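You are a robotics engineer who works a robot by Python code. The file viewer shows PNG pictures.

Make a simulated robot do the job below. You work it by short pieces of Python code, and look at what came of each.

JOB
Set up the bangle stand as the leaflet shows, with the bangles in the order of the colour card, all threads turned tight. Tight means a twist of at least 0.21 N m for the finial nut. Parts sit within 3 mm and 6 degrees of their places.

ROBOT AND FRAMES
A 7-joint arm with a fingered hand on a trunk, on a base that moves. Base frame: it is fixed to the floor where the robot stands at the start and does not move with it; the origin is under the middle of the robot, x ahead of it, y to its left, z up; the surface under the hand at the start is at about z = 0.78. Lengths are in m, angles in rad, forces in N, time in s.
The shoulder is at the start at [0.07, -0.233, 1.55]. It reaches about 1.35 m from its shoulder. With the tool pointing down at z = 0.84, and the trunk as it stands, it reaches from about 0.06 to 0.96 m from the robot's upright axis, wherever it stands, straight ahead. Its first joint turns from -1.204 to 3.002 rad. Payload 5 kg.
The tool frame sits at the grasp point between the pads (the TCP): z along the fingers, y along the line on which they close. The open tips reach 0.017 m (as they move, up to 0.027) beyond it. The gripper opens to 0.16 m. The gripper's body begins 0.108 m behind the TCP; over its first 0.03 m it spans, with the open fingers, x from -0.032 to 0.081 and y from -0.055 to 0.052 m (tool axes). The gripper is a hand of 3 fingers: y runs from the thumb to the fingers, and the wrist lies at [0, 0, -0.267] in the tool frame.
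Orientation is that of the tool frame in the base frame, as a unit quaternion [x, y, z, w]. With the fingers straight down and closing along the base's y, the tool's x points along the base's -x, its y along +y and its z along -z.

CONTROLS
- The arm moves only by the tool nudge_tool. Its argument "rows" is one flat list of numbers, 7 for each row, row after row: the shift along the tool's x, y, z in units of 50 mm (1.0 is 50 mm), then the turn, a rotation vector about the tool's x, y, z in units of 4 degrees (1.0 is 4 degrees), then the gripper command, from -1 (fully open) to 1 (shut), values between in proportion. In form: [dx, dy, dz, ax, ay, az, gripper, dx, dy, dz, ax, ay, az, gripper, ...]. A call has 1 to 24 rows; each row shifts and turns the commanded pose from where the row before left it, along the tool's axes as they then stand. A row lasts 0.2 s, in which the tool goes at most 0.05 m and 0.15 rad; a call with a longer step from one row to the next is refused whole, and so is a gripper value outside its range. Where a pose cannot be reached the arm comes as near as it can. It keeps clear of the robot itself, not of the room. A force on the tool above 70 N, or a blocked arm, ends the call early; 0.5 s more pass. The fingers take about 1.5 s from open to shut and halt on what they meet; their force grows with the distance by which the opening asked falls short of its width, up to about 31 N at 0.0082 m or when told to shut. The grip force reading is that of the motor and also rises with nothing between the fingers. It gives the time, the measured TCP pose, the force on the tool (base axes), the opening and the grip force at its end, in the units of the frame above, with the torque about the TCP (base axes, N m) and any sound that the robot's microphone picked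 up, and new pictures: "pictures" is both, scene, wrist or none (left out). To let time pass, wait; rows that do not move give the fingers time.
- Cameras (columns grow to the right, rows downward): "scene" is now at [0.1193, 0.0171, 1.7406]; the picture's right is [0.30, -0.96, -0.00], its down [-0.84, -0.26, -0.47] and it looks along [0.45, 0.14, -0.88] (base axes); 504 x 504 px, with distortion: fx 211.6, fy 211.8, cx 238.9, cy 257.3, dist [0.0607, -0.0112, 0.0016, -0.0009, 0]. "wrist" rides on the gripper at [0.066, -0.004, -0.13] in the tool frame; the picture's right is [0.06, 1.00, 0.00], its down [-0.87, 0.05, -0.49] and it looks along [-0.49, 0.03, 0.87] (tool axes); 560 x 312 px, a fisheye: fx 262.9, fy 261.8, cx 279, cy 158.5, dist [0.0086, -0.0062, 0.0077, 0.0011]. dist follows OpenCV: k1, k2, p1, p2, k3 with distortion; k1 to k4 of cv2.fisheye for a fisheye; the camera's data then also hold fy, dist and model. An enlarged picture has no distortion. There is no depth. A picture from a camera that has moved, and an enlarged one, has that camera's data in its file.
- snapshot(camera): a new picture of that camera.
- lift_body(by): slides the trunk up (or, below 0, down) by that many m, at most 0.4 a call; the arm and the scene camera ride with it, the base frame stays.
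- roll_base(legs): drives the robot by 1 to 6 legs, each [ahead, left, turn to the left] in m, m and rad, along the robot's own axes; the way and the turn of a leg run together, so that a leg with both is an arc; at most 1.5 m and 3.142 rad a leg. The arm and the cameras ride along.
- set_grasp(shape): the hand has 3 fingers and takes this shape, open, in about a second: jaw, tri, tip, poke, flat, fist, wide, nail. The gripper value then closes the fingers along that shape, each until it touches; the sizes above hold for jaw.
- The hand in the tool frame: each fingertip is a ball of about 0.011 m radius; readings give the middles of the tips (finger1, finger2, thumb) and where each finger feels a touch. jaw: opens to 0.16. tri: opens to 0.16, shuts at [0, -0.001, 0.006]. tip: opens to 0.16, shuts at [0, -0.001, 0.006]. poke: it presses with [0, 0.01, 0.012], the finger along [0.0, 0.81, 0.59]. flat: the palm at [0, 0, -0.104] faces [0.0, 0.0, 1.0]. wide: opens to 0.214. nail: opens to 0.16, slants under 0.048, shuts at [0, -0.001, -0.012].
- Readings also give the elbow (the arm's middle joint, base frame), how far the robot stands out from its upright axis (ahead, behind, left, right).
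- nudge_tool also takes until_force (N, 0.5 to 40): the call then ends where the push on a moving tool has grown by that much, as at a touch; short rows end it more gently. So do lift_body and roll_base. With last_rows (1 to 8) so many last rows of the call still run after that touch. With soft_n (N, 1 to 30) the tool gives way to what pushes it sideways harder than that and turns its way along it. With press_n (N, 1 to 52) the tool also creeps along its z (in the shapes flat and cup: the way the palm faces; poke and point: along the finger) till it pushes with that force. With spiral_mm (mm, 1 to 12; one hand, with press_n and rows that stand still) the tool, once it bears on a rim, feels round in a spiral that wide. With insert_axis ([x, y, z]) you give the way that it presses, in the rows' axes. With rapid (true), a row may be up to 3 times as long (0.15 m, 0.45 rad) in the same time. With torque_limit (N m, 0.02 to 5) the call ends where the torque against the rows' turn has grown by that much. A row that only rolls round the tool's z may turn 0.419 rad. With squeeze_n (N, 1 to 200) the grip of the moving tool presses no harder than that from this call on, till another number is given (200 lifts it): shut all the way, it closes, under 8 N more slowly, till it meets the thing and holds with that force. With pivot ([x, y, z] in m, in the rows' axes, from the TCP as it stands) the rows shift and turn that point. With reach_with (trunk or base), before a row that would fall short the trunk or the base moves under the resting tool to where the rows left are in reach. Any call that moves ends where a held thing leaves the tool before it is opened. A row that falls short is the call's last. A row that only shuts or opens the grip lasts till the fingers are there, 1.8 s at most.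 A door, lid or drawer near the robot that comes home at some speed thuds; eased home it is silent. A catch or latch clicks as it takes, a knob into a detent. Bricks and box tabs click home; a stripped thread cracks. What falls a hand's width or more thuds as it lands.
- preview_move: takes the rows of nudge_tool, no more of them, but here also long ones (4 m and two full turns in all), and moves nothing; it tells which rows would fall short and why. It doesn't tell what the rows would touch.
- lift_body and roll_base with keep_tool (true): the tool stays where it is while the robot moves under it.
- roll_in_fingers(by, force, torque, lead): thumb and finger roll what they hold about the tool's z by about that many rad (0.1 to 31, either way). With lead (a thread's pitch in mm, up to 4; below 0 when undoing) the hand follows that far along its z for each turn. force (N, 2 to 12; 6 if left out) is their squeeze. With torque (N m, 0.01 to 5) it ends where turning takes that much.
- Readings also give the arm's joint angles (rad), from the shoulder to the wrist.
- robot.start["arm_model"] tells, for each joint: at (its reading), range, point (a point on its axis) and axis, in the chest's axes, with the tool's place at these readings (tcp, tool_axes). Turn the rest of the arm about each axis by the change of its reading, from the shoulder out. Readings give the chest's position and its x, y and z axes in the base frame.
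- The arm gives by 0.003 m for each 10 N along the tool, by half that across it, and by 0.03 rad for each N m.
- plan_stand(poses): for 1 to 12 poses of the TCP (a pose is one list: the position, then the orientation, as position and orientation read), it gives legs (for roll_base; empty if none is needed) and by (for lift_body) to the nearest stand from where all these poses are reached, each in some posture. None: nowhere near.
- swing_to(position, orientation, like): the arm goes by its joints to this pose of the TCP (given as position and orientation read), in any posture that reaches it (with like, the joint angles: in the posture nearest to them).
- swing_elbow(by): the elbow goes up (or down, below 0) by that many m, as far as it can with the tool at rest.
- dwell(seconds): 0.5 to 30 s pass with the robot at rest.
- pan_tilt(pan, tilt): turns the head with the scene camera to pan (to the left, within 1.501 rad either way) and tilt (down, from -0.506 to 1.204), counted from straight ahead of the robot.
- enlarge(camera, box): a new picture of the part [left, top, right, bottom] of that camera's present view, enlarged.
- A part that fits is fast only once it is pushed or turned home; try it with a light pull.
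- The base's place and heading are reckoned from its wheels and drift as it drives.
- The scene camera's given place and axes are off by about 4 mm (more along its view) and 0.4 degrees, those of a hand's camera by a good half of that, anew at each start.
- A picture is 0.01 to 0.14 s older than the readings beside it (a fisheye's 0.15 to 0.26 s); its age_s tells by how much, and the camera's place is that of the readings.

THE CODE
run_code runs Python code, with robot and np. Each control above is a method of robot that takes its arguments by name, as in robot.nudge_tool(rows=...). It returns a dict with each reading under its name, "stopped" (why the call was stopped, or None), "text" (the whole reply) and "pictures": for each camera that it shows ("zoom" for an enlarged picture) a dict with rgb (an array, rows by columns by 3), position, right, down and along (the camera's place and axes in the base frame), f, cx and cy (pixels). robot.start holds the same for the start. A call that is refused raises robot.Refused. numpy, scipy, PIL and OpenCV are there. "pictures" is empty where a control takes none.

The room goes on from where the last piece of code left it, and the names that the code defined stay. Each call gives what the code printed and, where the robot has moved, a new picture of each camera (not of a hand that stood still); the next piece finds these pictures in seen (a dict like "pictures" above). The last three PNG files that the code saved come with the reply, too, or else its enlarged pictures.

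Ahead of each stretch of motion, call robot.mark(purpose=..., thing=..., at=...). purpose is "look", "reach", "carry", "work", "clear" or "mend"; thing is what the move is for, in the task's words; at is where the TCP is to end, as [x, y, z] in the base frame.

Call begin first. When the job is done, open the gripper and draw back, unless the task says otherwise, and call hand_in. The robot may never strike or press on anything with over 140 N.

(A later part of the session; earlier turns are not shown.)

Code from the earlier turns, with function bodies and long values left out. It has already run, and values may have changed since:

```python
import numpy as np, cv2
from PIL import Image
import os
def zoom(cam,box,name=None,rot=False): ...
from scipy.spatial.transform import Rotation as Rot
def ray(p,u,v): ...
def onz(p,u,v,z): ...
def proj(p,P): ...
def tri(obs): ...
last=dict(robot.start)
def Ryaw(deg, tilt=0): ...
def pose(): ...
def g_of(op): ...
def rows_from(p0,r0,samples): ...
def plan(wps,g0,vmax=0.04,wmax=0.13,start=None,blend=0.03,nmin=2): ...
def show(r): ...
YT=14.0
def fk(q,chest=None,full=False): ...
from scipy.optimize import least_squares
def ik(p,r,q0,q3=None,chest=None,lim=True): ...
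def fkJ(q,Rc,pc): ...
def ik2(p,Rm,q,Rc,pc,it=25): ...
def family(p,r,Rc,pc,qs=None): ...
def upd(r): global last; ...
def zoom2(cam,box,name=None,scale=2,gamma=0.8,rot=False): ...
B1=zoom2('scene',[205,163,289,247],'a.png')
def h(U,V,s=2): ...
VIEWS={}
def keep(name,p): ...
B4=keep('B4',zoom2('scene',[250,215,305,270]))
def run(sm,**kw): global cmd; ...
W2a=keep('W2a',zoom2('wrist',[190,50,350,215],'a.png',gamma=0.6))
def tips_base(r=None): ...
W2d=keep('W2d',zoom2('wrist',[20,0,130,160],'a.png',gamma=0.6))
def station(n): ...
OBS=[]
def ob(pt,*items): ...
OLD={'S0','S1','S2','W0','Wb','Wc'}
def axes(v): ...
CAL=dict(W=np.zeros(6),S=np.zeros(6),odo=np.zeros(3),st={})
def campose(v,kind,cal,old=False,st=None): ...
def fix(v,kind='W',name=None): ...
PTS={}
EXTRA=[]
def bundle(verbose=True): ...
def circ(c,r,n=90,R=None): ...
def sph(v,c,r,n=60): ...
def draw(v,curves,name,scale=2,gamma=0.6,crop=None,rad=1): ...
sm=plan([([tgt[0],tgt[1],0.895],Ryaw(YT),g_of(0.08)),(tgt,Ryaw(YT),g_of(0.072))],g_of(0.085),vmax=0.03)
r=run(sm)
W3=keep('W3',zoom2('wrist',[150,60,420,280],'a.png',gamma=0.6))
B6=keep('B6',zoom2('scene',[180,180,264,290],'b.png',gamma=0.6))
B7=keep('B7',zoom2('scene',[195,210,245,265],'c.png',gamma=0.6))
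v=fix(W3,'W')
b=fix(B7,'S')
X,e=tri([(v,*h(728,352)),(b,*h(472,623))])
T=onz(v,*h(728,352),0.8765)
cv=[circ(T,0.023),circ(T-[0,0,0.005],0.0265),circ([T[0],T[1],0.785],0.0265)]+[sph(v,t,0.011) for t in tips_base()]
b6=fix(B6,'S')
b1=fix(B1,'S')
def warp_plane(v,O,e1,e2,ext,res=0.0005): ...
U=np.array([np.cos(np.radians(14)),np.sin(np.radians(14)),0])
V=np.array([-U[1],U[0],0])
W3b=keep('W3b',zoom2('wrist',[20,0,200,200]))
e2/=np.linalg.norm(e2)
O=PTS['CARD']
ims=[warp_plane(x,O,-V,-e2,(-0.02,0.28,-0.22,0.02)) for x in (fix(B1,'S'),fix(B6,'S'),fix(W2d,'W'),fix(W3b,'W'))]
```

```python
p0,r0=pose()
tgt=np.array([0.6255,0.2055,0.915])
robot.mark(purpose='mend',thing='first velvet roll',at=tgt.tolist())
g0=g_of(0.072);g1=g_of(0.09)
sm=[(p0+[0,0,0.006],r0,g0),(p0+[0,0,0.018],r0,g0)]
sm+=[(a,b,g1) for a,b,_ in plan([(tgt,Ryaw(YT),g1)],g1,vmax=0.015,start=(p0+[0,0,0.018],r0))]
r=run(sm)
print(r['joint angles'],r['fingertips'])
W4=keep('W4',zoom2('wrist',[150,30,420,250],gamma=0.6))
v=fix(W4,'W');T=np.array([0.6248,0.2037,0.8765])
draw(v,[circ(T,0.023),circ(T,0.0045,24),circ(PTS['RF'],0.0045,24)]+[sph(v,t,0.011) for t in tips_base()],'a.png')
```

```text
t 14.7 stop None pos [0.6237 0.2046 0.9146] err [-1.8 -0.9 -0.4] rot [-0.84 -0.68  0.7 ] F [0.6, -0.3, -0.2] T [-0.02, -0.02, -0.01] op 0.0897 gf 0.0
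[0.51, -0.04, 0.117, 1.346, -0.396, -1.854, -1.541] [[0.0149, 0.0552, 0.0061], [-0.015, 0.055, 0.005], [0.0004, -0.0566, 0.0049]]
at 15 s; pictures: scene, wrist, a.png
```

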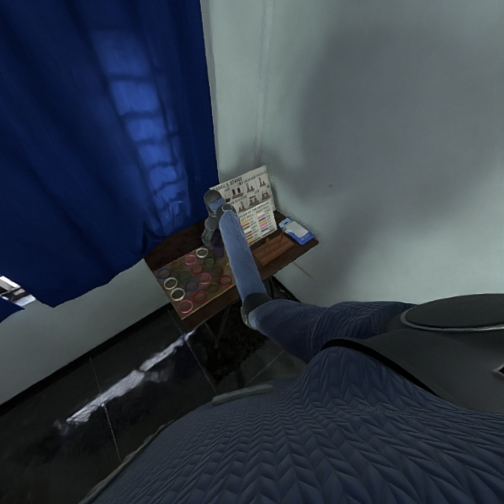

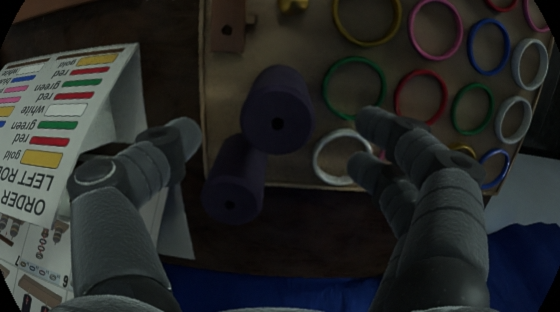

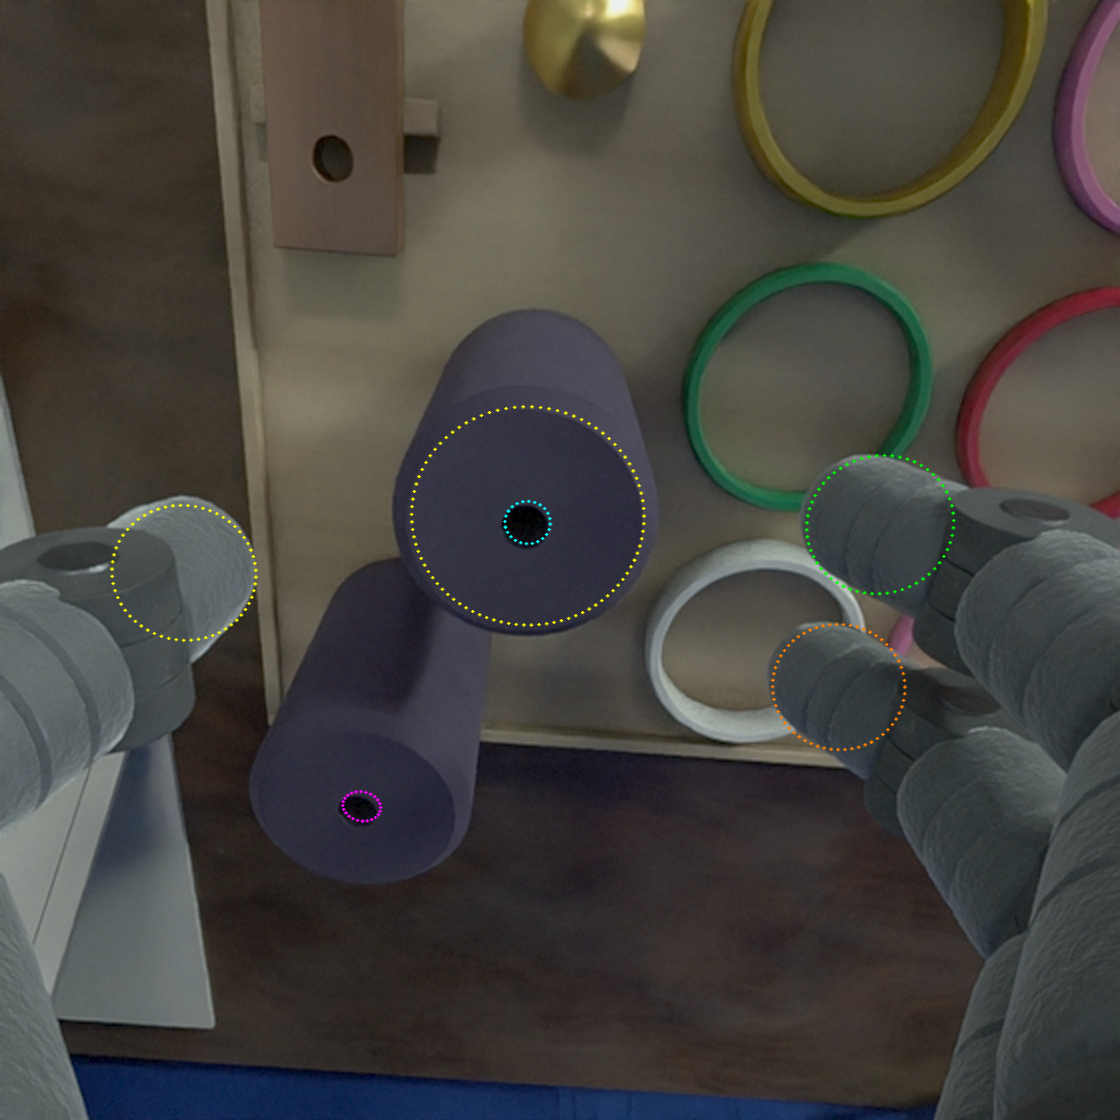

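```python
MOUNT=[]
def addmount(v):
    R=Rot.from_quat(v['quat']);MOUNT.append((R.inv().apply(v['position']-v['tcp']),R.inv()*Rot.from_matrix(axes(v))))
for n in ['W0','W1a','W2a','W4']: addmount(VIEWS[n])
def mount():
    return np.mean([m[0] for m in MOUNT],0),Rot.concatenate([m[1] for m in MOUNT]).mean()
def tcp_cam(v):
    t,Rm=mount();R=Rot.from_matrix(axes(v))*Rm.inv();return np.array(v['position'])-R.apply(t),R
CUR=[None]
def sense(add=True):
    v=dict(robot.snapshot(camera='wrist')['pictures']['wrist']);v['tcp']=np.array(last['position']);v['quat']=np.array(last['orientation'])
    if add: addmount(v)
    CUR[0]=tcp_cam(v);return v
def pose(): return CUR[0]
sense(False);print(pose()[0],last['position'],[m[0] for m in MOUNT])
def run(sm,**kw):
    rows=rows_from(*pose(),sm)
    r=upd(robot.nudge_tool(rows=rows,**kw))
    sense()
    p,R=pose()
    print('t',r['time'],'stop',r['stopped'],'pos',p,'rd',((np.array(r['position'])-p)*1000).round(1),'err',((p-sm[-1][0])*1000).round(1),'rot',np.degrees((R*sm[-1][1].inv()).as_rotvec()).round(2),'F',r['ft_force'],'T',r['ft_torque'],'op',r['opening'],'gf',r['grasp_force'],'touch',r.get('touch'),[l for l in r['text'].split('\n') if 'sound' in l or 'heard' in l])
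    return r
T=onz(fix(W4,'W'),*h(526,525),0.8765);print(T)
tgt=np.array([T[0],T[1],0.823])
robot.mark(purpose='reach',thing='first velvet roll',at=tgt.tolist())
sm=plan([([T[0],T[1],0.895],Ryaw(YT),g1),(tgt,Ryaw(YT),g1)],g1,vmax=0.02)
r=run(sm,until_force=4)
print(r['joint angles'],r['fingertips'])
```

```text
[0.6245 0.205  0.9147] [0.6237, 0.2046, 0.9146] [array([ 0.0665, -0.0047, -0.1293]), array([ 0.0672, -0.004 , -0.1318]), array([ 0.0671, -0.0047, -0.1285]), array([ 0.0655, -0.0038, -0.1302])]
[0.6254 0.2037 0.8765]
t 18.8 stop None pos [0.6243 0.2029 0.8217] rd [-0.4  0.6 -0.3] err [-1.1 -0.7 -1.3] rot [ 0.14  0.45 -0.39] F [0.2, -0.8, 0.0] T [0.02, 0.0, -0.01] op 0.0897 gf 0.0 touch None []
[0.496, -0.005, 0.087, 1.185, -0.389, -1.691, -1.508] [[0.0149, 0.0552, 0.0061], [-0.015, 0.055, 0.005], [0.0004, -0.0566, 0.0049]]
at 19 s; pictures: scene, wrist
```

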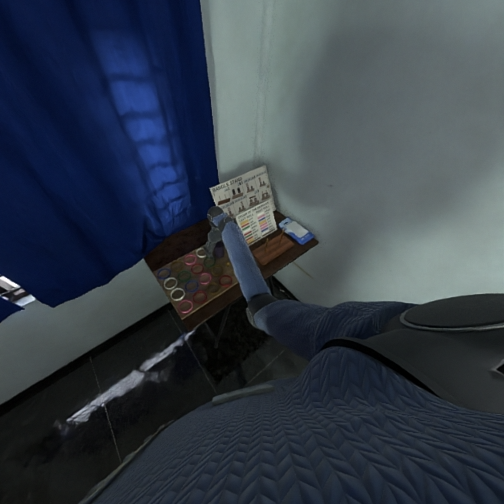

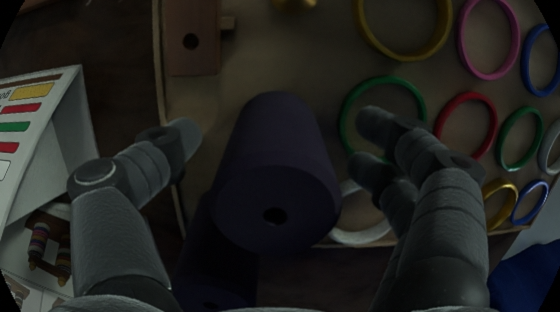

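```python
W5=keep('W5',zoom2('wrist',[170,70,390,290]))
def grip(g,n=1,**kw):
    r=upd(robot.nudge_tool(rows=[0,0,0,0,0,0,g]*n,**kw));sense()
    print('t',r['time'],'stop',r['stopped'],'pos',pose()[0],'F',r['ft_force'],'T',r['ft_torque'],'op',r['opening'],'gf',r['grasp_force'],'tips',r['fingertips'],'touch',r.get('touch'),[l for l in r['text'].split('\n') if 'sound' in l or 'heard' in l])
    return r
r=grip(1.0,squeeze_n=20)
W6=keep('W6',zoom2('wrist',[170,70,390,290]))
T=np.array([0.6254,0.2037,0.8765])
for v,n in((W5,'a.png'),(W6,'b.png')):
    v=fix(v,'W');draw(v,[circ(T,0.023),circ(T,0.0045,24),circ(T-[0,0,0.005],0.0265),circ([T[0],T[1],0.789],0.0265)]+[sph(v,t,0.011) for t in tips_base()],n)
```

```text
t 20.9 stop None pos [0.6241 0.2032 0.8214] F [-0.8, 0.7, 0.5] T [-0.03, 0.04, 0.03] op 0.045 gf 20.3 tips [[0.015, 0.032, 0.0064], [-0.0152, 0.0349, 0.0063], [0.0003, -0.0338, 0.005]] touch [[0.0127, 0.0244, 0.0063], [-0.0144, 0.0255, 0.0069], [-0.002, -0.0254, 0.0056]] []
at 21 s; pictures: scene, wrist, a.png, b.png
```

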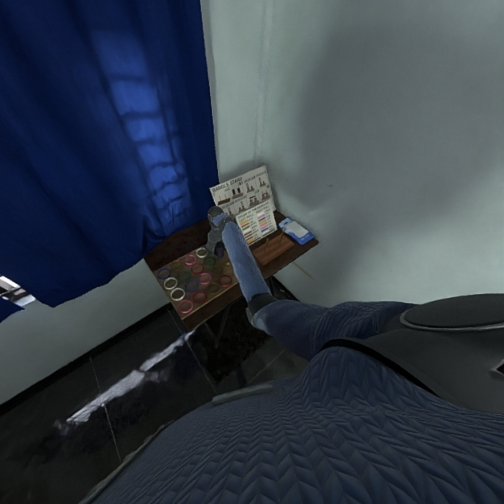

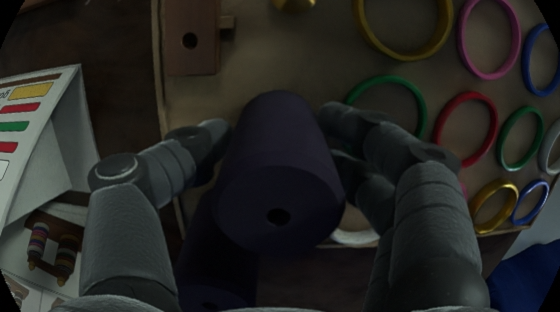

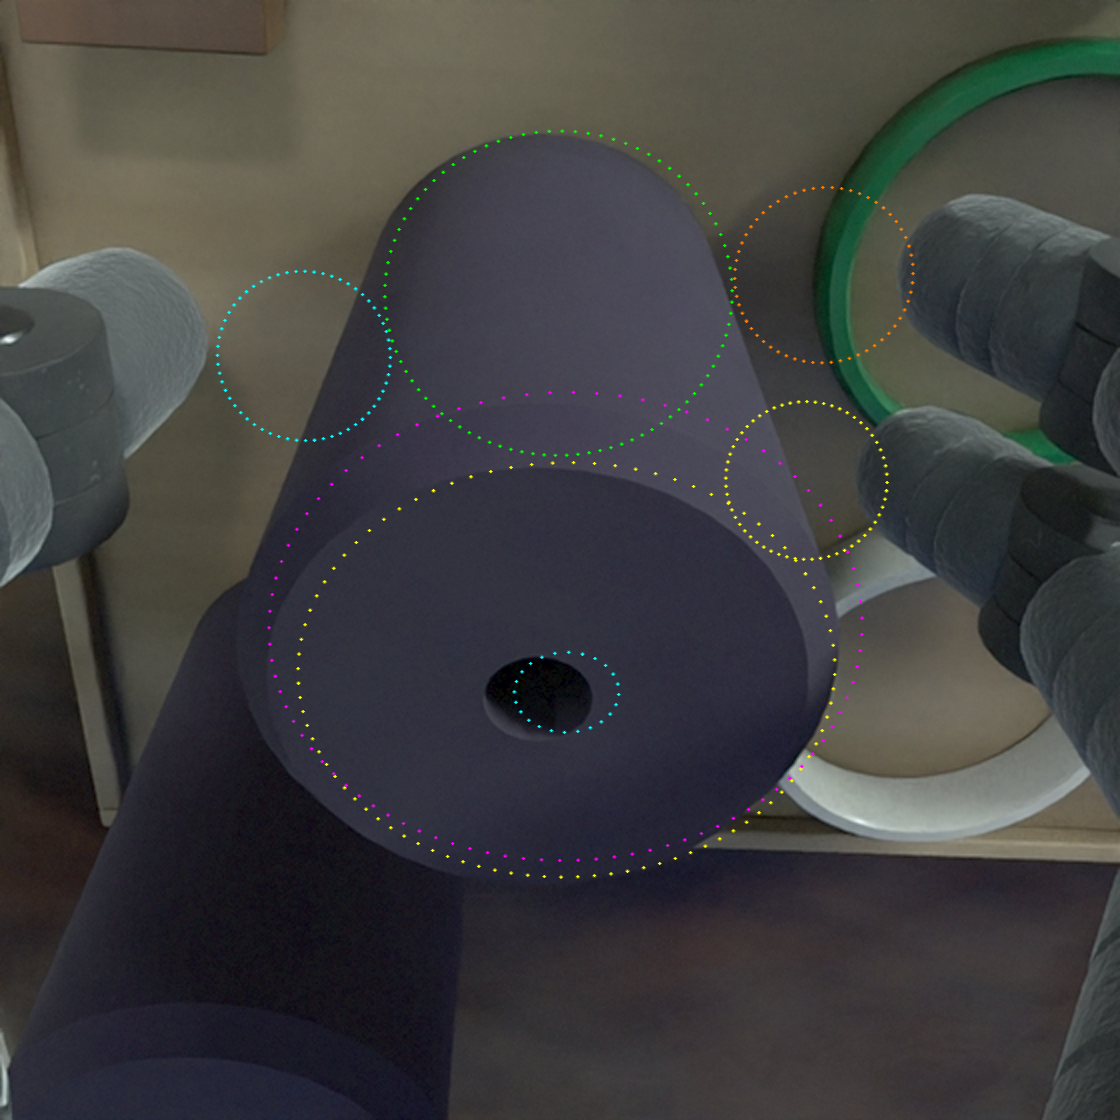

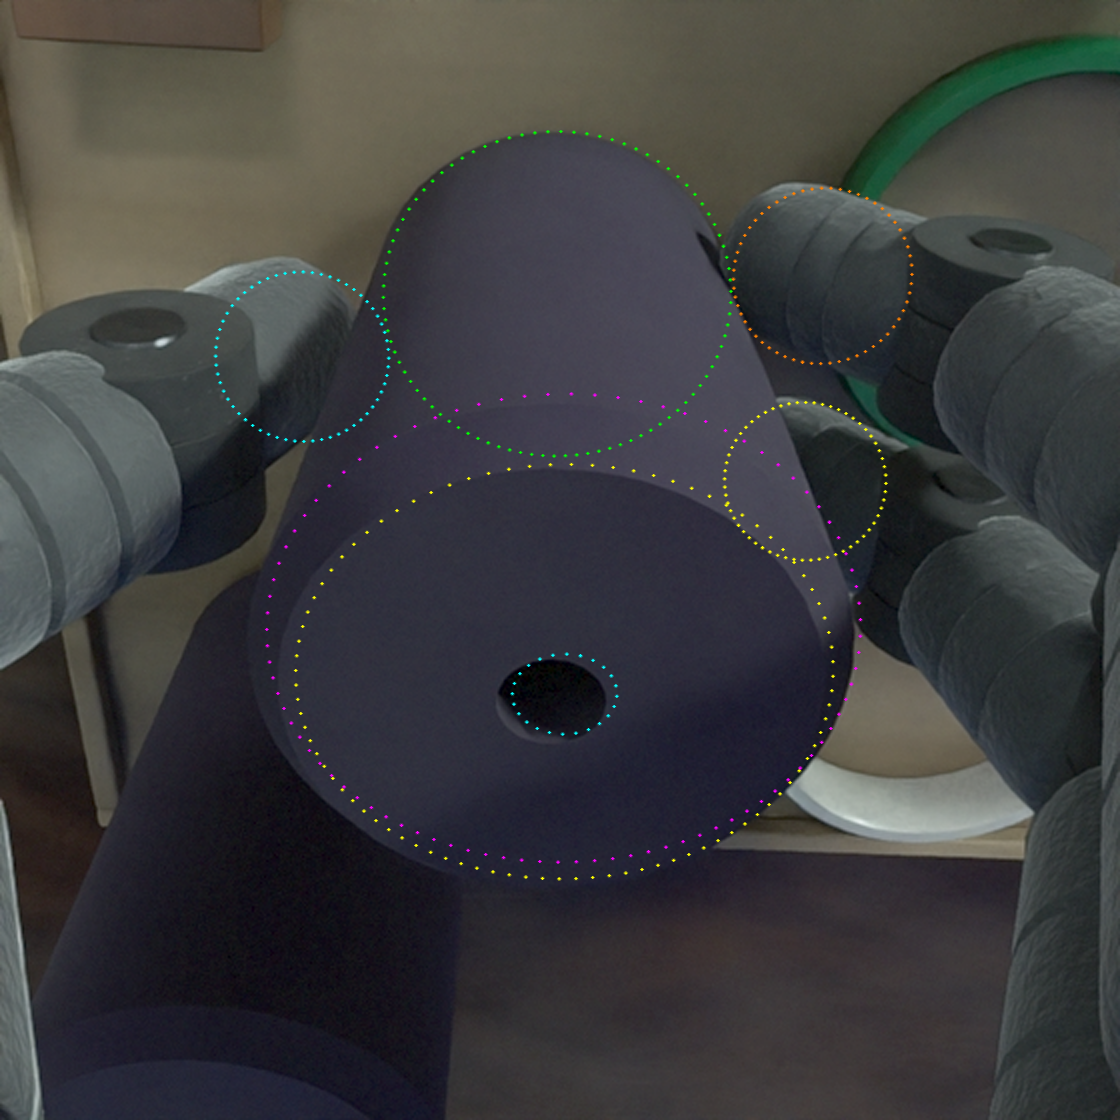

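```python
def ztop(v,u,w,xy):
    d=ray(v,u,w);o=v['position'];t=((np.array(xy[:2])-o[:2])@d[:2])/(d[:2]@d[:2]);return o+t*d
b4=fix(B4,'S','B4')
print(ztop(b4,163.5,214,PTS['RL0']),ztop(b4,309,126,PTS['RR0']),ztop(fix(VIEWS['S2'],'S','S2'),437.5,333,PTS['RL0']))
for nm,v in(('W5',W5),('W6',W6)): print(onz(fix(v,'W'),*h(*{'W5':(103,825),'W6':(99,825)}[nm]),0.7892),PTS['TFR'])
p0,r0=pose();YS=-31.
tgt=np.array([PTS['RR0'][0],PTS['RR0'][1],0.972])
sm=plan([(p0+[0,0,0.06],r0,1),([0.575,0.05,0.955],Ryaw(-10),1),(tgt,Ryaw(YS),1)],1,vmax=0.035)
pv=robot.preview_move(rows=rows_from(*pose(),sm))['text'];print(len(sm),pv)
if 'every row' in pv:
    robot.mark(purpose='carry',thing='first velvet roll onto the right rod',at=[tgt[0],tgt[1],0.834])
    r=run(sm);print(r['joint angles'])
    W7=keep('W7',zoom2('wrist',[170,0,390,290],'a.png',gamma=0.6))
    W7b=keep('W7b',zoom2('wrist',[150,0,520,150],'b.png',gamma=0.6))
```

```text
[ 0.5233 -0.0419  0.9166] [ 0.5533 -0.159   0.916 ] [ 0.5231 -0.041   0.9133]
[0.7583 0.1497 0.7892] [0.756  0.1515 0.7892]
[0.7582 0.1492 0.7892] [0.756  0.1515 0.7892]
15 every row is in reach
fingertips at the last pose, as now bent (base frame): [[0.556, -0.124, 0.966], [0.584, -0.137, 0.965], [0.535, -0.189, 0.967]]
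t 24.4 stop None pos [ 0.5528 -0.1603  0.9722] rd [-0.9  0.5 -2.1] err [ 0.1 -0.6  0.2] rot [ 0.2  -0.03  0.01] F [0.2, 1.2, -1.0] T [0.0, 0.06, 0.01] op 0.0439 gf 19.7 touch [[0.0117, 0.0241, 0.0065], [-0.0142, 0.027, 0.0055], [-0.002, -0.0236, 0.0056]] []
[0.531, 0.211, 0.457, 1.367, -0.173, -1.93, -1.377]
at 24 s; pictures: scene, wrist, a.png, b.png
```

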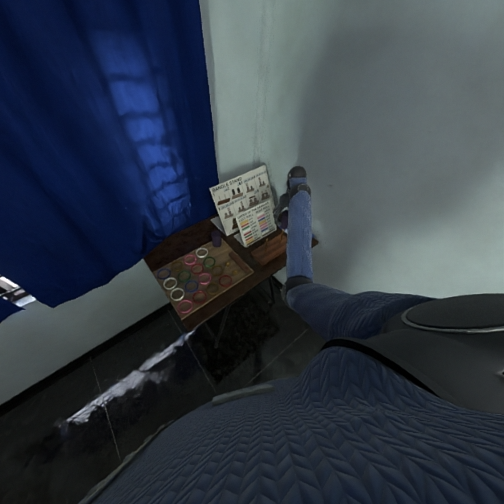

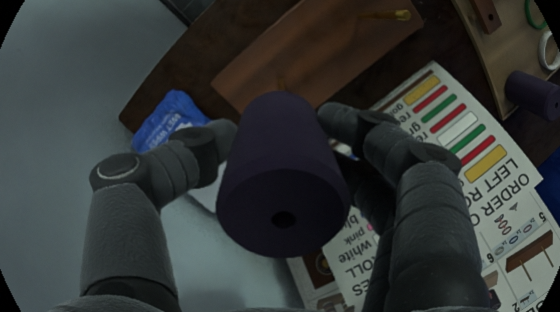

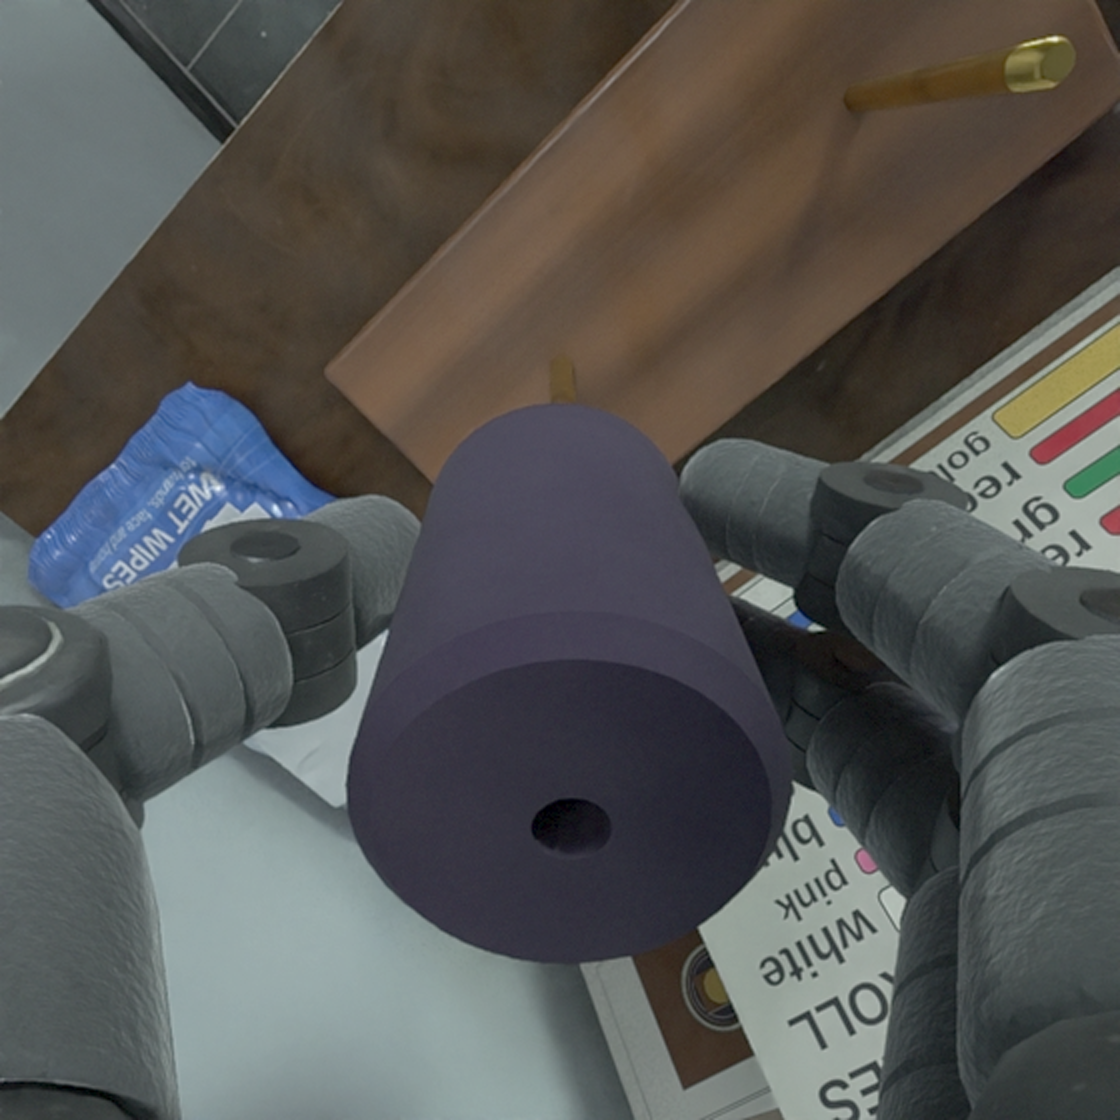

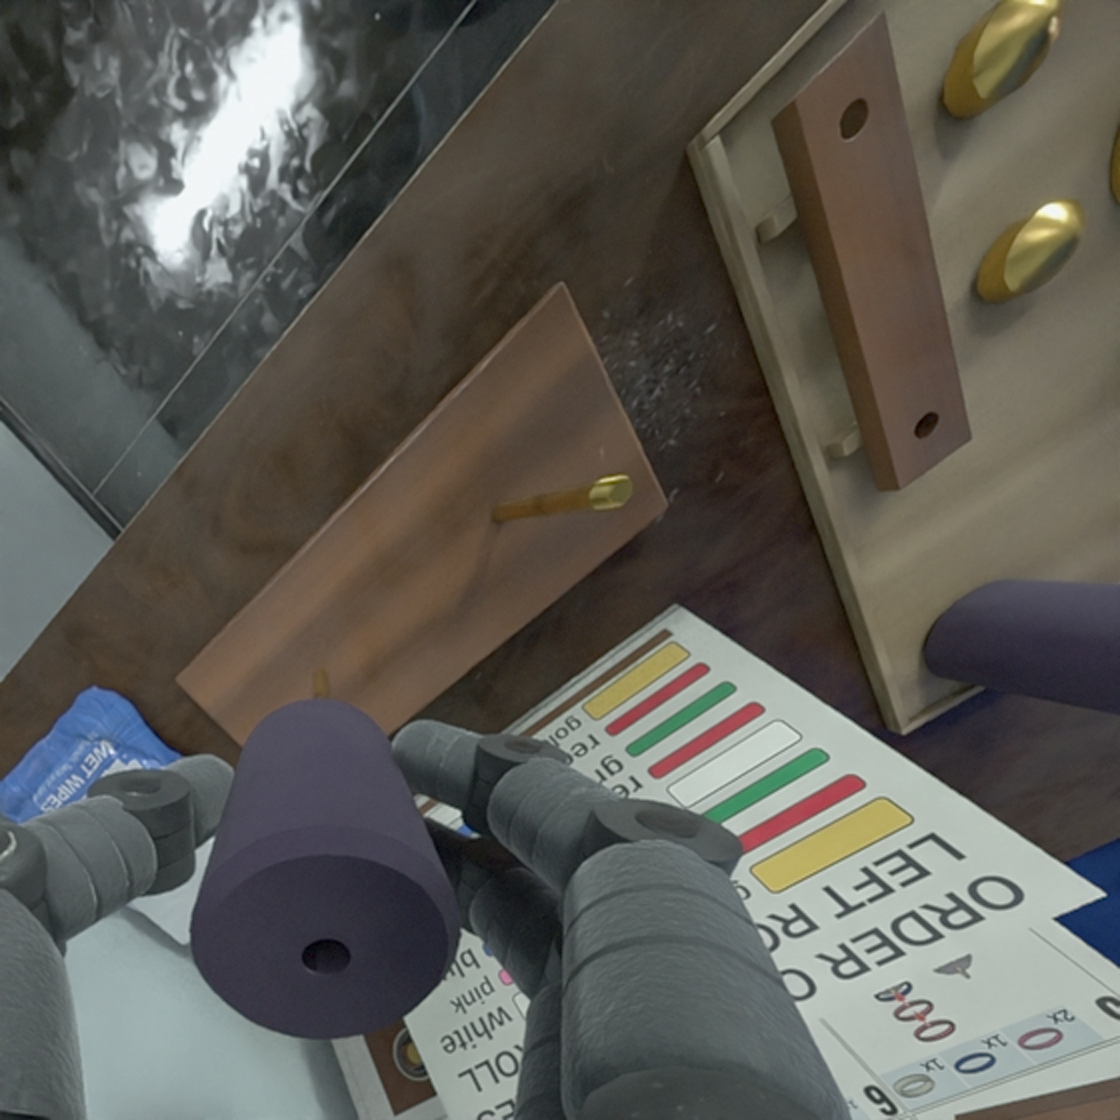

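```python
from scipy.ndimage import map_coordinates, gaussian_filter
def prep(v,s=0.8):
    if '_g' not in v:
        im=(v['rgb'].astype(np.float32)/255.)**0.6
        v['_g']=gaussian_filter(im,(s,s,0))
    return v['_g']
def projp(v,P):
    C=(np.asarray(P)-v['position'])@np.array([v['right'],v['down'],v['along']]).T
    return np.c_[C[:,0]/C[:,2]*v['f']+v['cx'],C[:,1]/C[:,2]*v['f']+v['cy']]
def edges(v,P,T,k,thr=0.006,img=None):
    im=prep(v) if img is None else img
    uv=projp(v,P);t=projp(v,P+1e-4*T)-uv;t/=np.linalg.norm(t,axis=1)[:,None]+1e-12;n=np.c_[-t[:,1],t[:,0]]
    s=np.arange(-k-1,k+1.01,0.5)
    prof=0
    for off in(-1.5,0,1.5):
        X=uv[:,None,:]+s[None,:,None]*n[:,None,:]+off*t[:,None,:]
        prof=prof+np.stack([map_coordinates(im[...,c],[X[...,1],X[...,0]],order=1,mode='nearest') for c in range(im.shape[2])],-1)/3
    g=np.linalg.norm(prof[:,2:]-prof[:,:-2],axis=-1);ss=s[1:-1]
    w=g*np.exp(-0.5*(ss/(1.2*k))**2)
    i=np.clip(w.argmax(1),1,len(ss)-2);ar=np.arange(len(i))
    a,b,c=g[ar,i-1],g[ar,i],g[ar,i+1];d=np.clip(0.5*(a-c)/(a-2*b+c-1e-9),-1,1)
    off=ss[i]+0.5*d
    H,Wd=im.shape[:2]
    ok=(b>thr)&(b>=a)&(b>=c)&(uv[:,0]>3)&(uv[:,0]<Wd-4)&(uv[:,1]>3)&(uv[:,1]<H-4)
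    return uv+off[:,None]*n,n,ok
def efit(items,x0,prior,ks=(8,5,3,2),thr=0.006):
    """items: list of (view, fn(x)->(P,T,mask)); prior: sigma per parameter"""
    x=np.array(x0,float);x0=x.copy();prior=np.array(prior,float)
    for k in ks:
        D=[]
        for v,fn in items:
            P,T,m=fn(x);e,n,ok=edges(v,P,T,k,thr);D.append((e,n,ok&m))
        def f(y):
            res=[((projp(v,fn(y)[0])-e)*n).sum(1)[ok]/0.5 for (v,fn),(e,n,ok) in zip(items,D)]
            return np.r_[np.concatenate(res),(y-x0)/prior]
        s=least_squares(f,x,loss='cauchy',f_scale=max(1.,k/2.5),x_scale=np.minimum(prior,0.003));x=s.x
    r=s.fun[:-len(x)]*0.5
    return x,dict(n=len(r),inl=float((np.abs(r)<1).mean()),med=float(np.median(np.abs(r))))
def frame(tx,ty): return cv2.Rodrigues(np.array([tx,ty,0.]))[0]
def arc(c,R,r,a):
    return c+(np.c_[r*np.cos(a),r*np.sin(a),0*a])@R.T,np.c_[-np.sin(a),np.cos(a),0*a]@R.T
def rollmodel(v,top,R,dims):
    Rr,rt,rh,c,H=dims
    o=(v['position']-top)@R;az=np.arctan2(o[1],o[0]);al=np.arccos(min(Rr/np.hypot(o[0],o[1]),.999))
    ez=R[:,2];Ps=[];Ts=[]
    def add(P,T): Ps.append(P);Ts.append(T)
    add(*arc(top,R,rh,az+np.linspace(-1.6,1.6,20)))
    add(*arc(top,R,rt,az+np.linspace(-2.0,2.0,50)))
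    add(*arc(top-ez*c,R,Rr,az+np.linspace(-1.3,1.3,30)))
    add(*arc(top-ez*(H-c),R,Rr,az+np.linspace(-.95,.95,50)*al))
    for sg in(1,-1):
        e=R@np.array([np.cos(az+sg*al),np.sin(az+sg*al),0]);zz=np.linspace(c+0.002,H-c-0.002,40)
        add(top+Rr*e-zz[:,None]*ez,np.tile(ez,(40,1)))
    P=np.vstack(Ps);return P,np.vstack(Ts),np.ones(len(P),bool)
v5=fix(W5,'W');v4=fix(W4,'W');v2=fix(W2a,'W','W2a')
T5=onz(v5,*h(539,699),0.8765)
def mk(v,i): return (v,lambda x:rollmodel(v,x[5+3*i:8+3*i],np.eye(3),x[:5]))
x0=np.r_[0.0265,0.023,0.0045,0.006,0.092,T5,0.6254,0.2037,0.8765,PTS['RN']]
x,info=efit([mk(v5,0),mk(v4,1),mk(v2,2)],x0,np.r_[.002,.002,.001,.003,.005,[.003]*6,.002,.002,1e-5])
print(x,info);DIM=x[:5].copy()
draw(v5,[rollmodel(v5,x[5:8],np.eye(3),DIM)[0]],'a.png')
v7=fix(W7,'W');T7=onz(v7,*h(572,828),x[7]+0.1505)
x7,info=efit([(v7,lambda x:rollmodel(v7,x[:3],frame(*x[3:]),DIM))],np.r_[T7,0,0],[.005,.005,.005,.1,.1])
print(x7,info);R7=frame(*x7[3:]);bot=x7[:3]-R7[:,2]*DIM[4];print('bottom',bot,'tilt',np.degrees(x7[3:]))
draw(v7,[rollmodel(v7,x7[:3],R7,DIM)[0],circ(PTS['RR0'],.0035,16),circ(PTS['RL0'],.0035,16),circ(np.r_[PTS['RL0'][:2],0.916],.0035,16)],'b.png')
```

```text
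[0.027  0.0234 0.0047 0.0039 0.0921 0.6272 0.2017 0.876  0.6257 0.2035 0.8771 0.6423 0.1727 0.8765] {'n': 590, 'inl': 0.9966101694915255, 'med': 0.17445355140562374}
[ 0.5559 -0.1605  1.0284 -0.0122  0.008 ] {'n': 193, 'inl': 0.9689119170984456, 'med': 0.12141623549731045}
bottom [ 0.5551 -0.1616  0.9363] tilt [-0.6982  0.4579]
at 24 s; pictures: a.png, b.png
```

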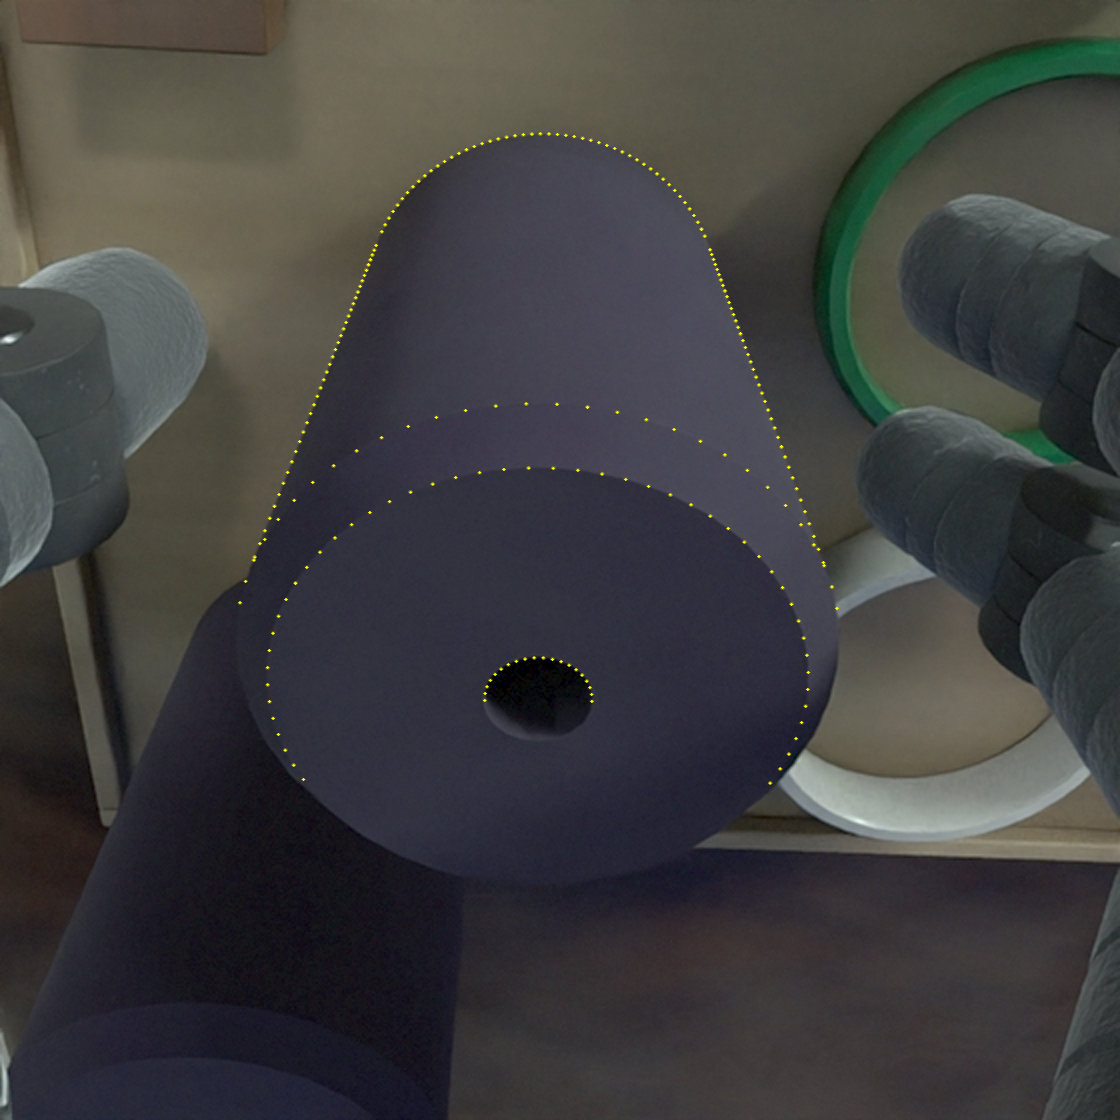

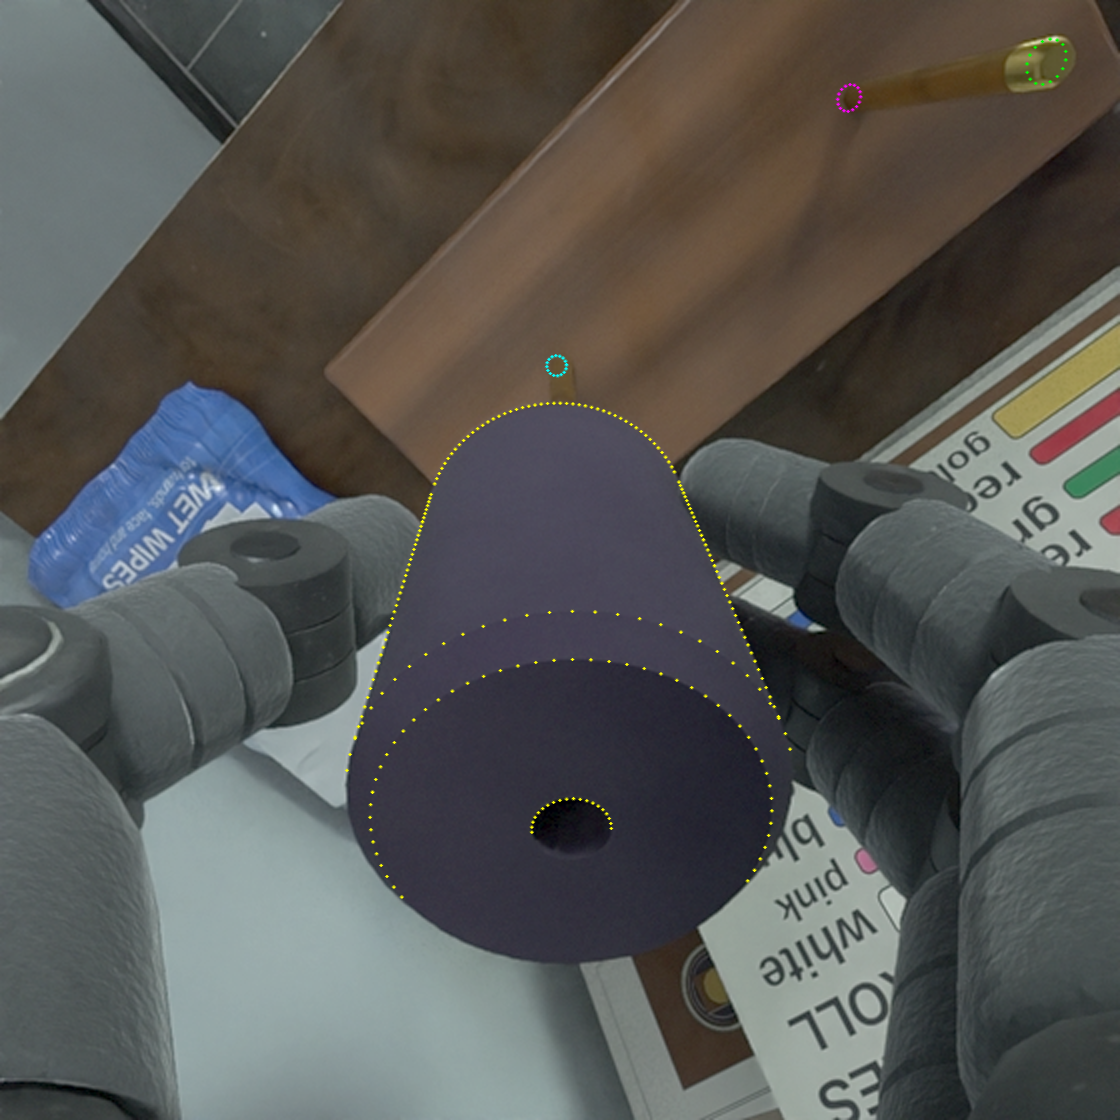

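```python
W7c=keep('W7c',zoom2('wrist',[240,40,330,130],'a.png',gamma=0.5))
W7d=keep('W7d',zoom2('wrist',[345,0,425,40],'b.png',gamma=0.6))
print(W7c['f'],W7d['f'])
```

```text
1461.8 1258.5
at 24 s; pictures: a.png, b.png
```

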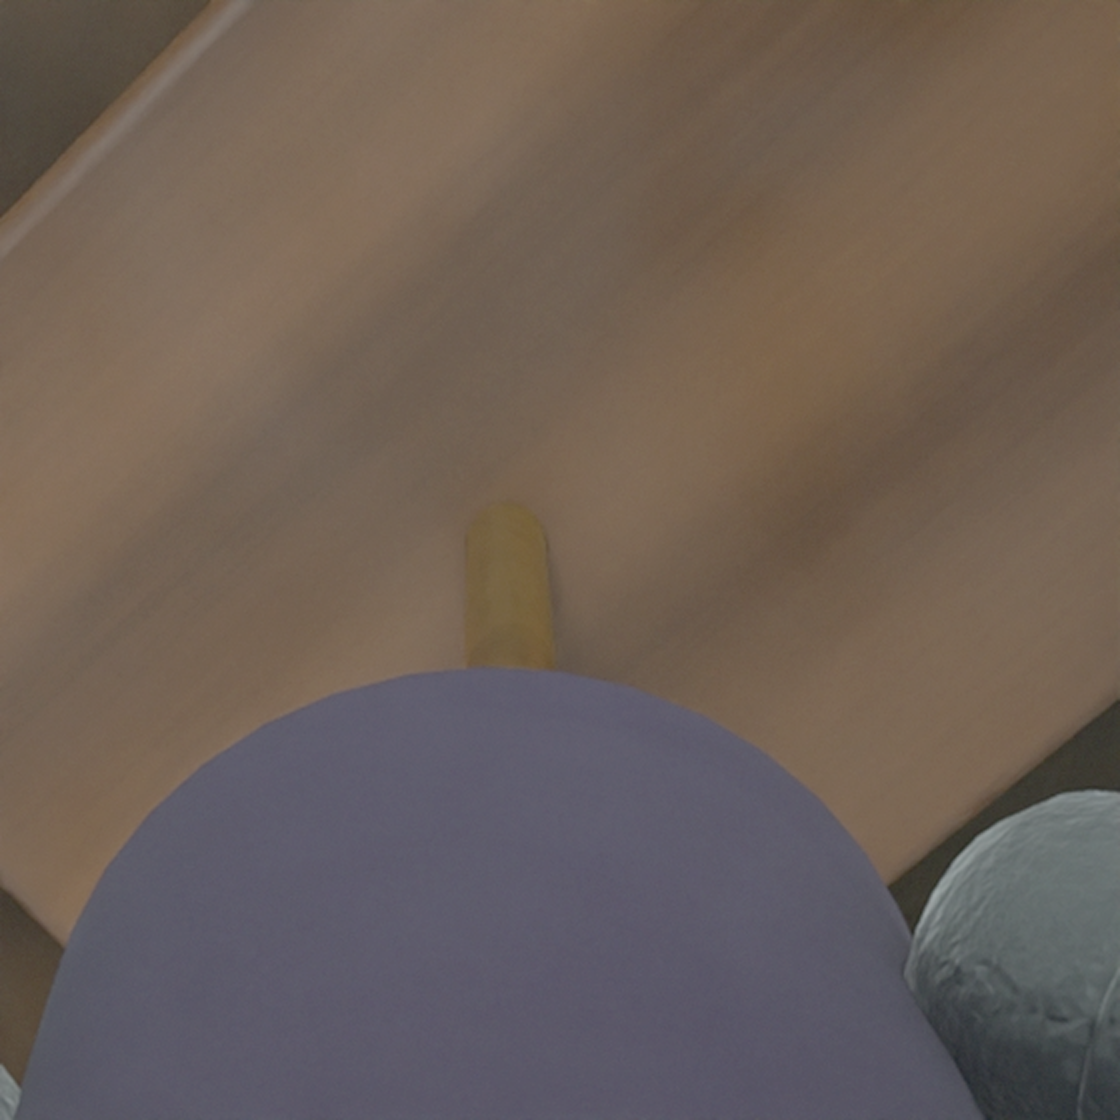

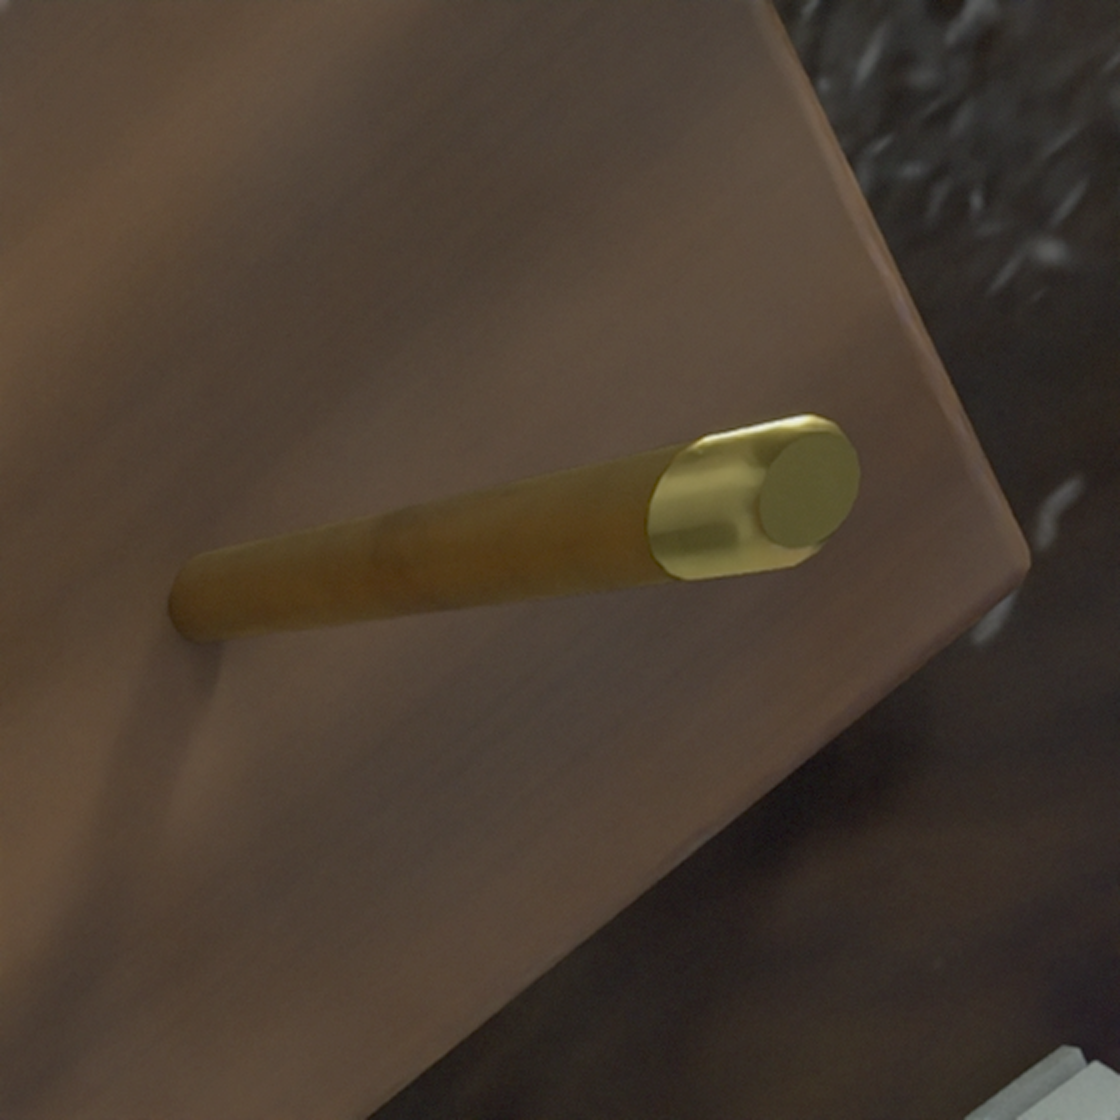

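```python
ob('RR0',('W7c',506,540,2,1.0))
ob('RL0',('W7d',205,597,2,1.0))
ob('RL1',('W7d',810,489,2,0.7),('B4',163.5,215,1,1.2),('S2',437.5,333,1,1.2))
ob('BF',('W7b',926,425),('W4',333,158))
ob('BN',('W7b',853,120))
ob('TFR',('W7b',903,734,2,1.2),('W5',103,825,2,1.5))
ob('TNR',('W7b',694,147,2,3))
ob('BFR',('W7b',897,490,2,1.2),('W4',275,246,2,1.0),('W5',21,40,2,1.5))
ob('RF',('W4',360,808,2,1.0))
EXTRA.append(lambda c,P:np.r_[(P['RL1'][:2]-P['RL0'][:2])/1e-4,(np.linalg.norm(P['RL0']-P['RR0'])-np.linalg.norm(P['BF']-P['BN']))/2e-4])
import inspect
def bundle(verbose=True,sp=0.0009,sr=0.0015):
    names=sorted({o[0] for o in OBS});sts=sorted({station(o[1]) for o in OBS})
    for n in names:
        if n not in PTS:
            oo=[(VIEWS[o[1]],o[2],o[3]) for o in OBS if o[0]==n];PTS[n]=tri(oo)[0]
    x0=np.r_[CAL['W'],CAL['S'],CAL['odo'],np.zeros(6*len(sts)),np.concatenate([PTS[n] for n in names])]
    def unpack(x):
        cal=dict(W=x[:6],S=x[6:12],odo=x[12:15],st={s:x[15+6*i:21+6*i] for i,s in enumerate(sts)})
        k=15+6*len(sts);return cal,{n:x[k+3*i:k+3*i+3] for i,n in enumerate(names)}
    AXS={o[1]:None for o in OBS};ST={n:station(n) for n in AXS}
    def f(x):
        cal,P=unpack(x);res=[]
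        cp={n:campose(VIEWS[n],ST[n][0],cal,n in OLD,cal['st'][ST[n]]) for n in AXS}
        for pt,n,u,v,sg in OBS:
            R,t=cp[n];c=(P[pt]-t)@R;V=VIEWS[n]
            res+=[(c[0]/c[2]*V['f']+V['cx']-u)/sg,(c[1]/c[2]*V['f']+V['cy']-v)/sg]
        res=np.r_[res,cal['W'][:3]/0.0018,cal['W'][3:]/0.003,cal['S'][:3]/np.array([.003,.003,.006]),cal['S'][3:]/0.005,cal['odo']/0.03]
        for s in sts: res=np.r_[res,cal['st'][s][:3]/sp,cal['st'][s][3:]/sr]
        for e in EXTRA: res=np.r_[res,e(cal,P)]
        return res
    s=least_squares(f,x0,loss='soft_l1',f_scale=2.,x_scale=1e-3)
    cal,P=unpack(s.x);CAL.update(cal);PTS.update(P)
    sd=np.sqrt(np.diag(np.linalg.inv(s.jac.T@s.jac)));cs,Ps=unpack(sd)
    if verbose:
        print('cost',s.cost,len(s.fun));print('W',(cal['W']*1000).round(1),'+-',(cs['W']*1000).round(1));print('S',(cal['S']*1000).round(1),'odo',cal['odo'])
        for k,v in cal['st'].items(): print(k[0],np.array(k[1:]),(v*1000).round(1))
        for n in names: print(n,P[n],(Ps[n]*1000).round(1))
        r=s.fun[:2*len(OBS)].reshape(-1,2)
        print([(o[0],o[1],e.round(1)) for o,e in zip(OBS,r) if np.abs(e).max()>1.8])
PTS['RL1']=np.r_[PTS['RL0'][:2],0.916]
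bundle()
v7=fix(W7,'W','W7');T7=onz(v7,*h(572,828),1.028)
x7,info=efit([(v7,lambda x:rollmodel(v7,x[:3],frame(*x[3:]),DIM))],np.r_[T7,0,0],[.005,.005,.005,.1,.1])
R7=frame(*x7[3:]);bot=x7[:3]-R7[:,2]*DIM[4];print(info,'bottom',bot,'tilt',np.degrees(x7[3:]),'off',(bot-PTS['RR0'])*1000)
```

```text
cost 26.300650521482943 204
W [ 0.8  0.5  0.2  0.9 -0.9  0.4] +- [1.2 1.4 1.7 1.5 1.7 1.9]
S [ 2.7 -1.   6.   1.6  1.8 -2.5] odo [-0.0005 -0.0014  0.005 ]
S [-0.1338  0.421   1.7529] [ 0.1 -0.4 -0.4 -0.4  0.5  0.1]
S [0.1193 0.0171 1.7406] [-0.   0.1  0.3  0.4 -0.3 -0.1]
W [0.4736 0.4653 1.1156] [ 0.2  0.2 -0.3  0.4  0.6  0. ]
W [ 0.4936 -0.1304  1.1026] [-0.2 -0.1 -0.2  0.3  0.4  0.2]
W [0.5598 0.1862 1.0443] [-0.1 -0.2  0.4  0.1 -0.  -0.4]
W [0.5617 0.1827 0.9521] [-1.2  1.3 -0.4  0.5  0.2 -0.2]
W [0.5729 0.1611 1.0602] [ 1.3 -0.6  0.5 -1.2 -0.7 -0.1]
W [0.7351 0.0205 1.1138] [ 0.  -0.1 -0.   0.  -0.5  0.2]
BASEFL [0.561  0.035  0.7828] [1.7 2.4 3.4]
BF [0.5806 0.1408 0.8062] [1.4 1.3 2. ]
BFR [0.6034 0.1312 0.8062] [1.4 1.4 2. ]
BN [0.4638 0.1118 0.8062] [1.3 1.3 2. ]
CARD [0.6162 0.0417 0.7797] [1.8 2.3 3.5]
RF [0.7077 0.1887 0.8763] [1.6 1.4 1.9]
RL0 [ 0.5241 -0.041   0.7987] [1.4 1.4 2.1]
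RL1 [ 0.5241 -0.041   0.9173] [1.4 1.4 2. ]
RN [0.6437 0.1728 0.8764] [1.5 1.4 1.9]
RR0 [ 0.5539 -0.1578  0.7986] [1.5 1.5 2.1]
TFL [0.6519 0.5792 0.7885] [1.8 1.9 2.1]
TFR [0.758  0.1517 0.7886] [1.8 1.5 2.1]
TNR [0.4379 0.0729 0.7886] [1.3 1.3 2. ]
[('TNR', 'W7b', array([ 1.4, -2.5]))]
{'n': 193, 'inl': 0.9689119170984456, 'med': 0.12186903046707251} bottom [ 0.5557 -0.1614  0.9359] tilt [-0.7451  0.5047] off [  1.8283  -3.568  137.2671]
at 24 s; pictures: none, as the robot has not moved
```

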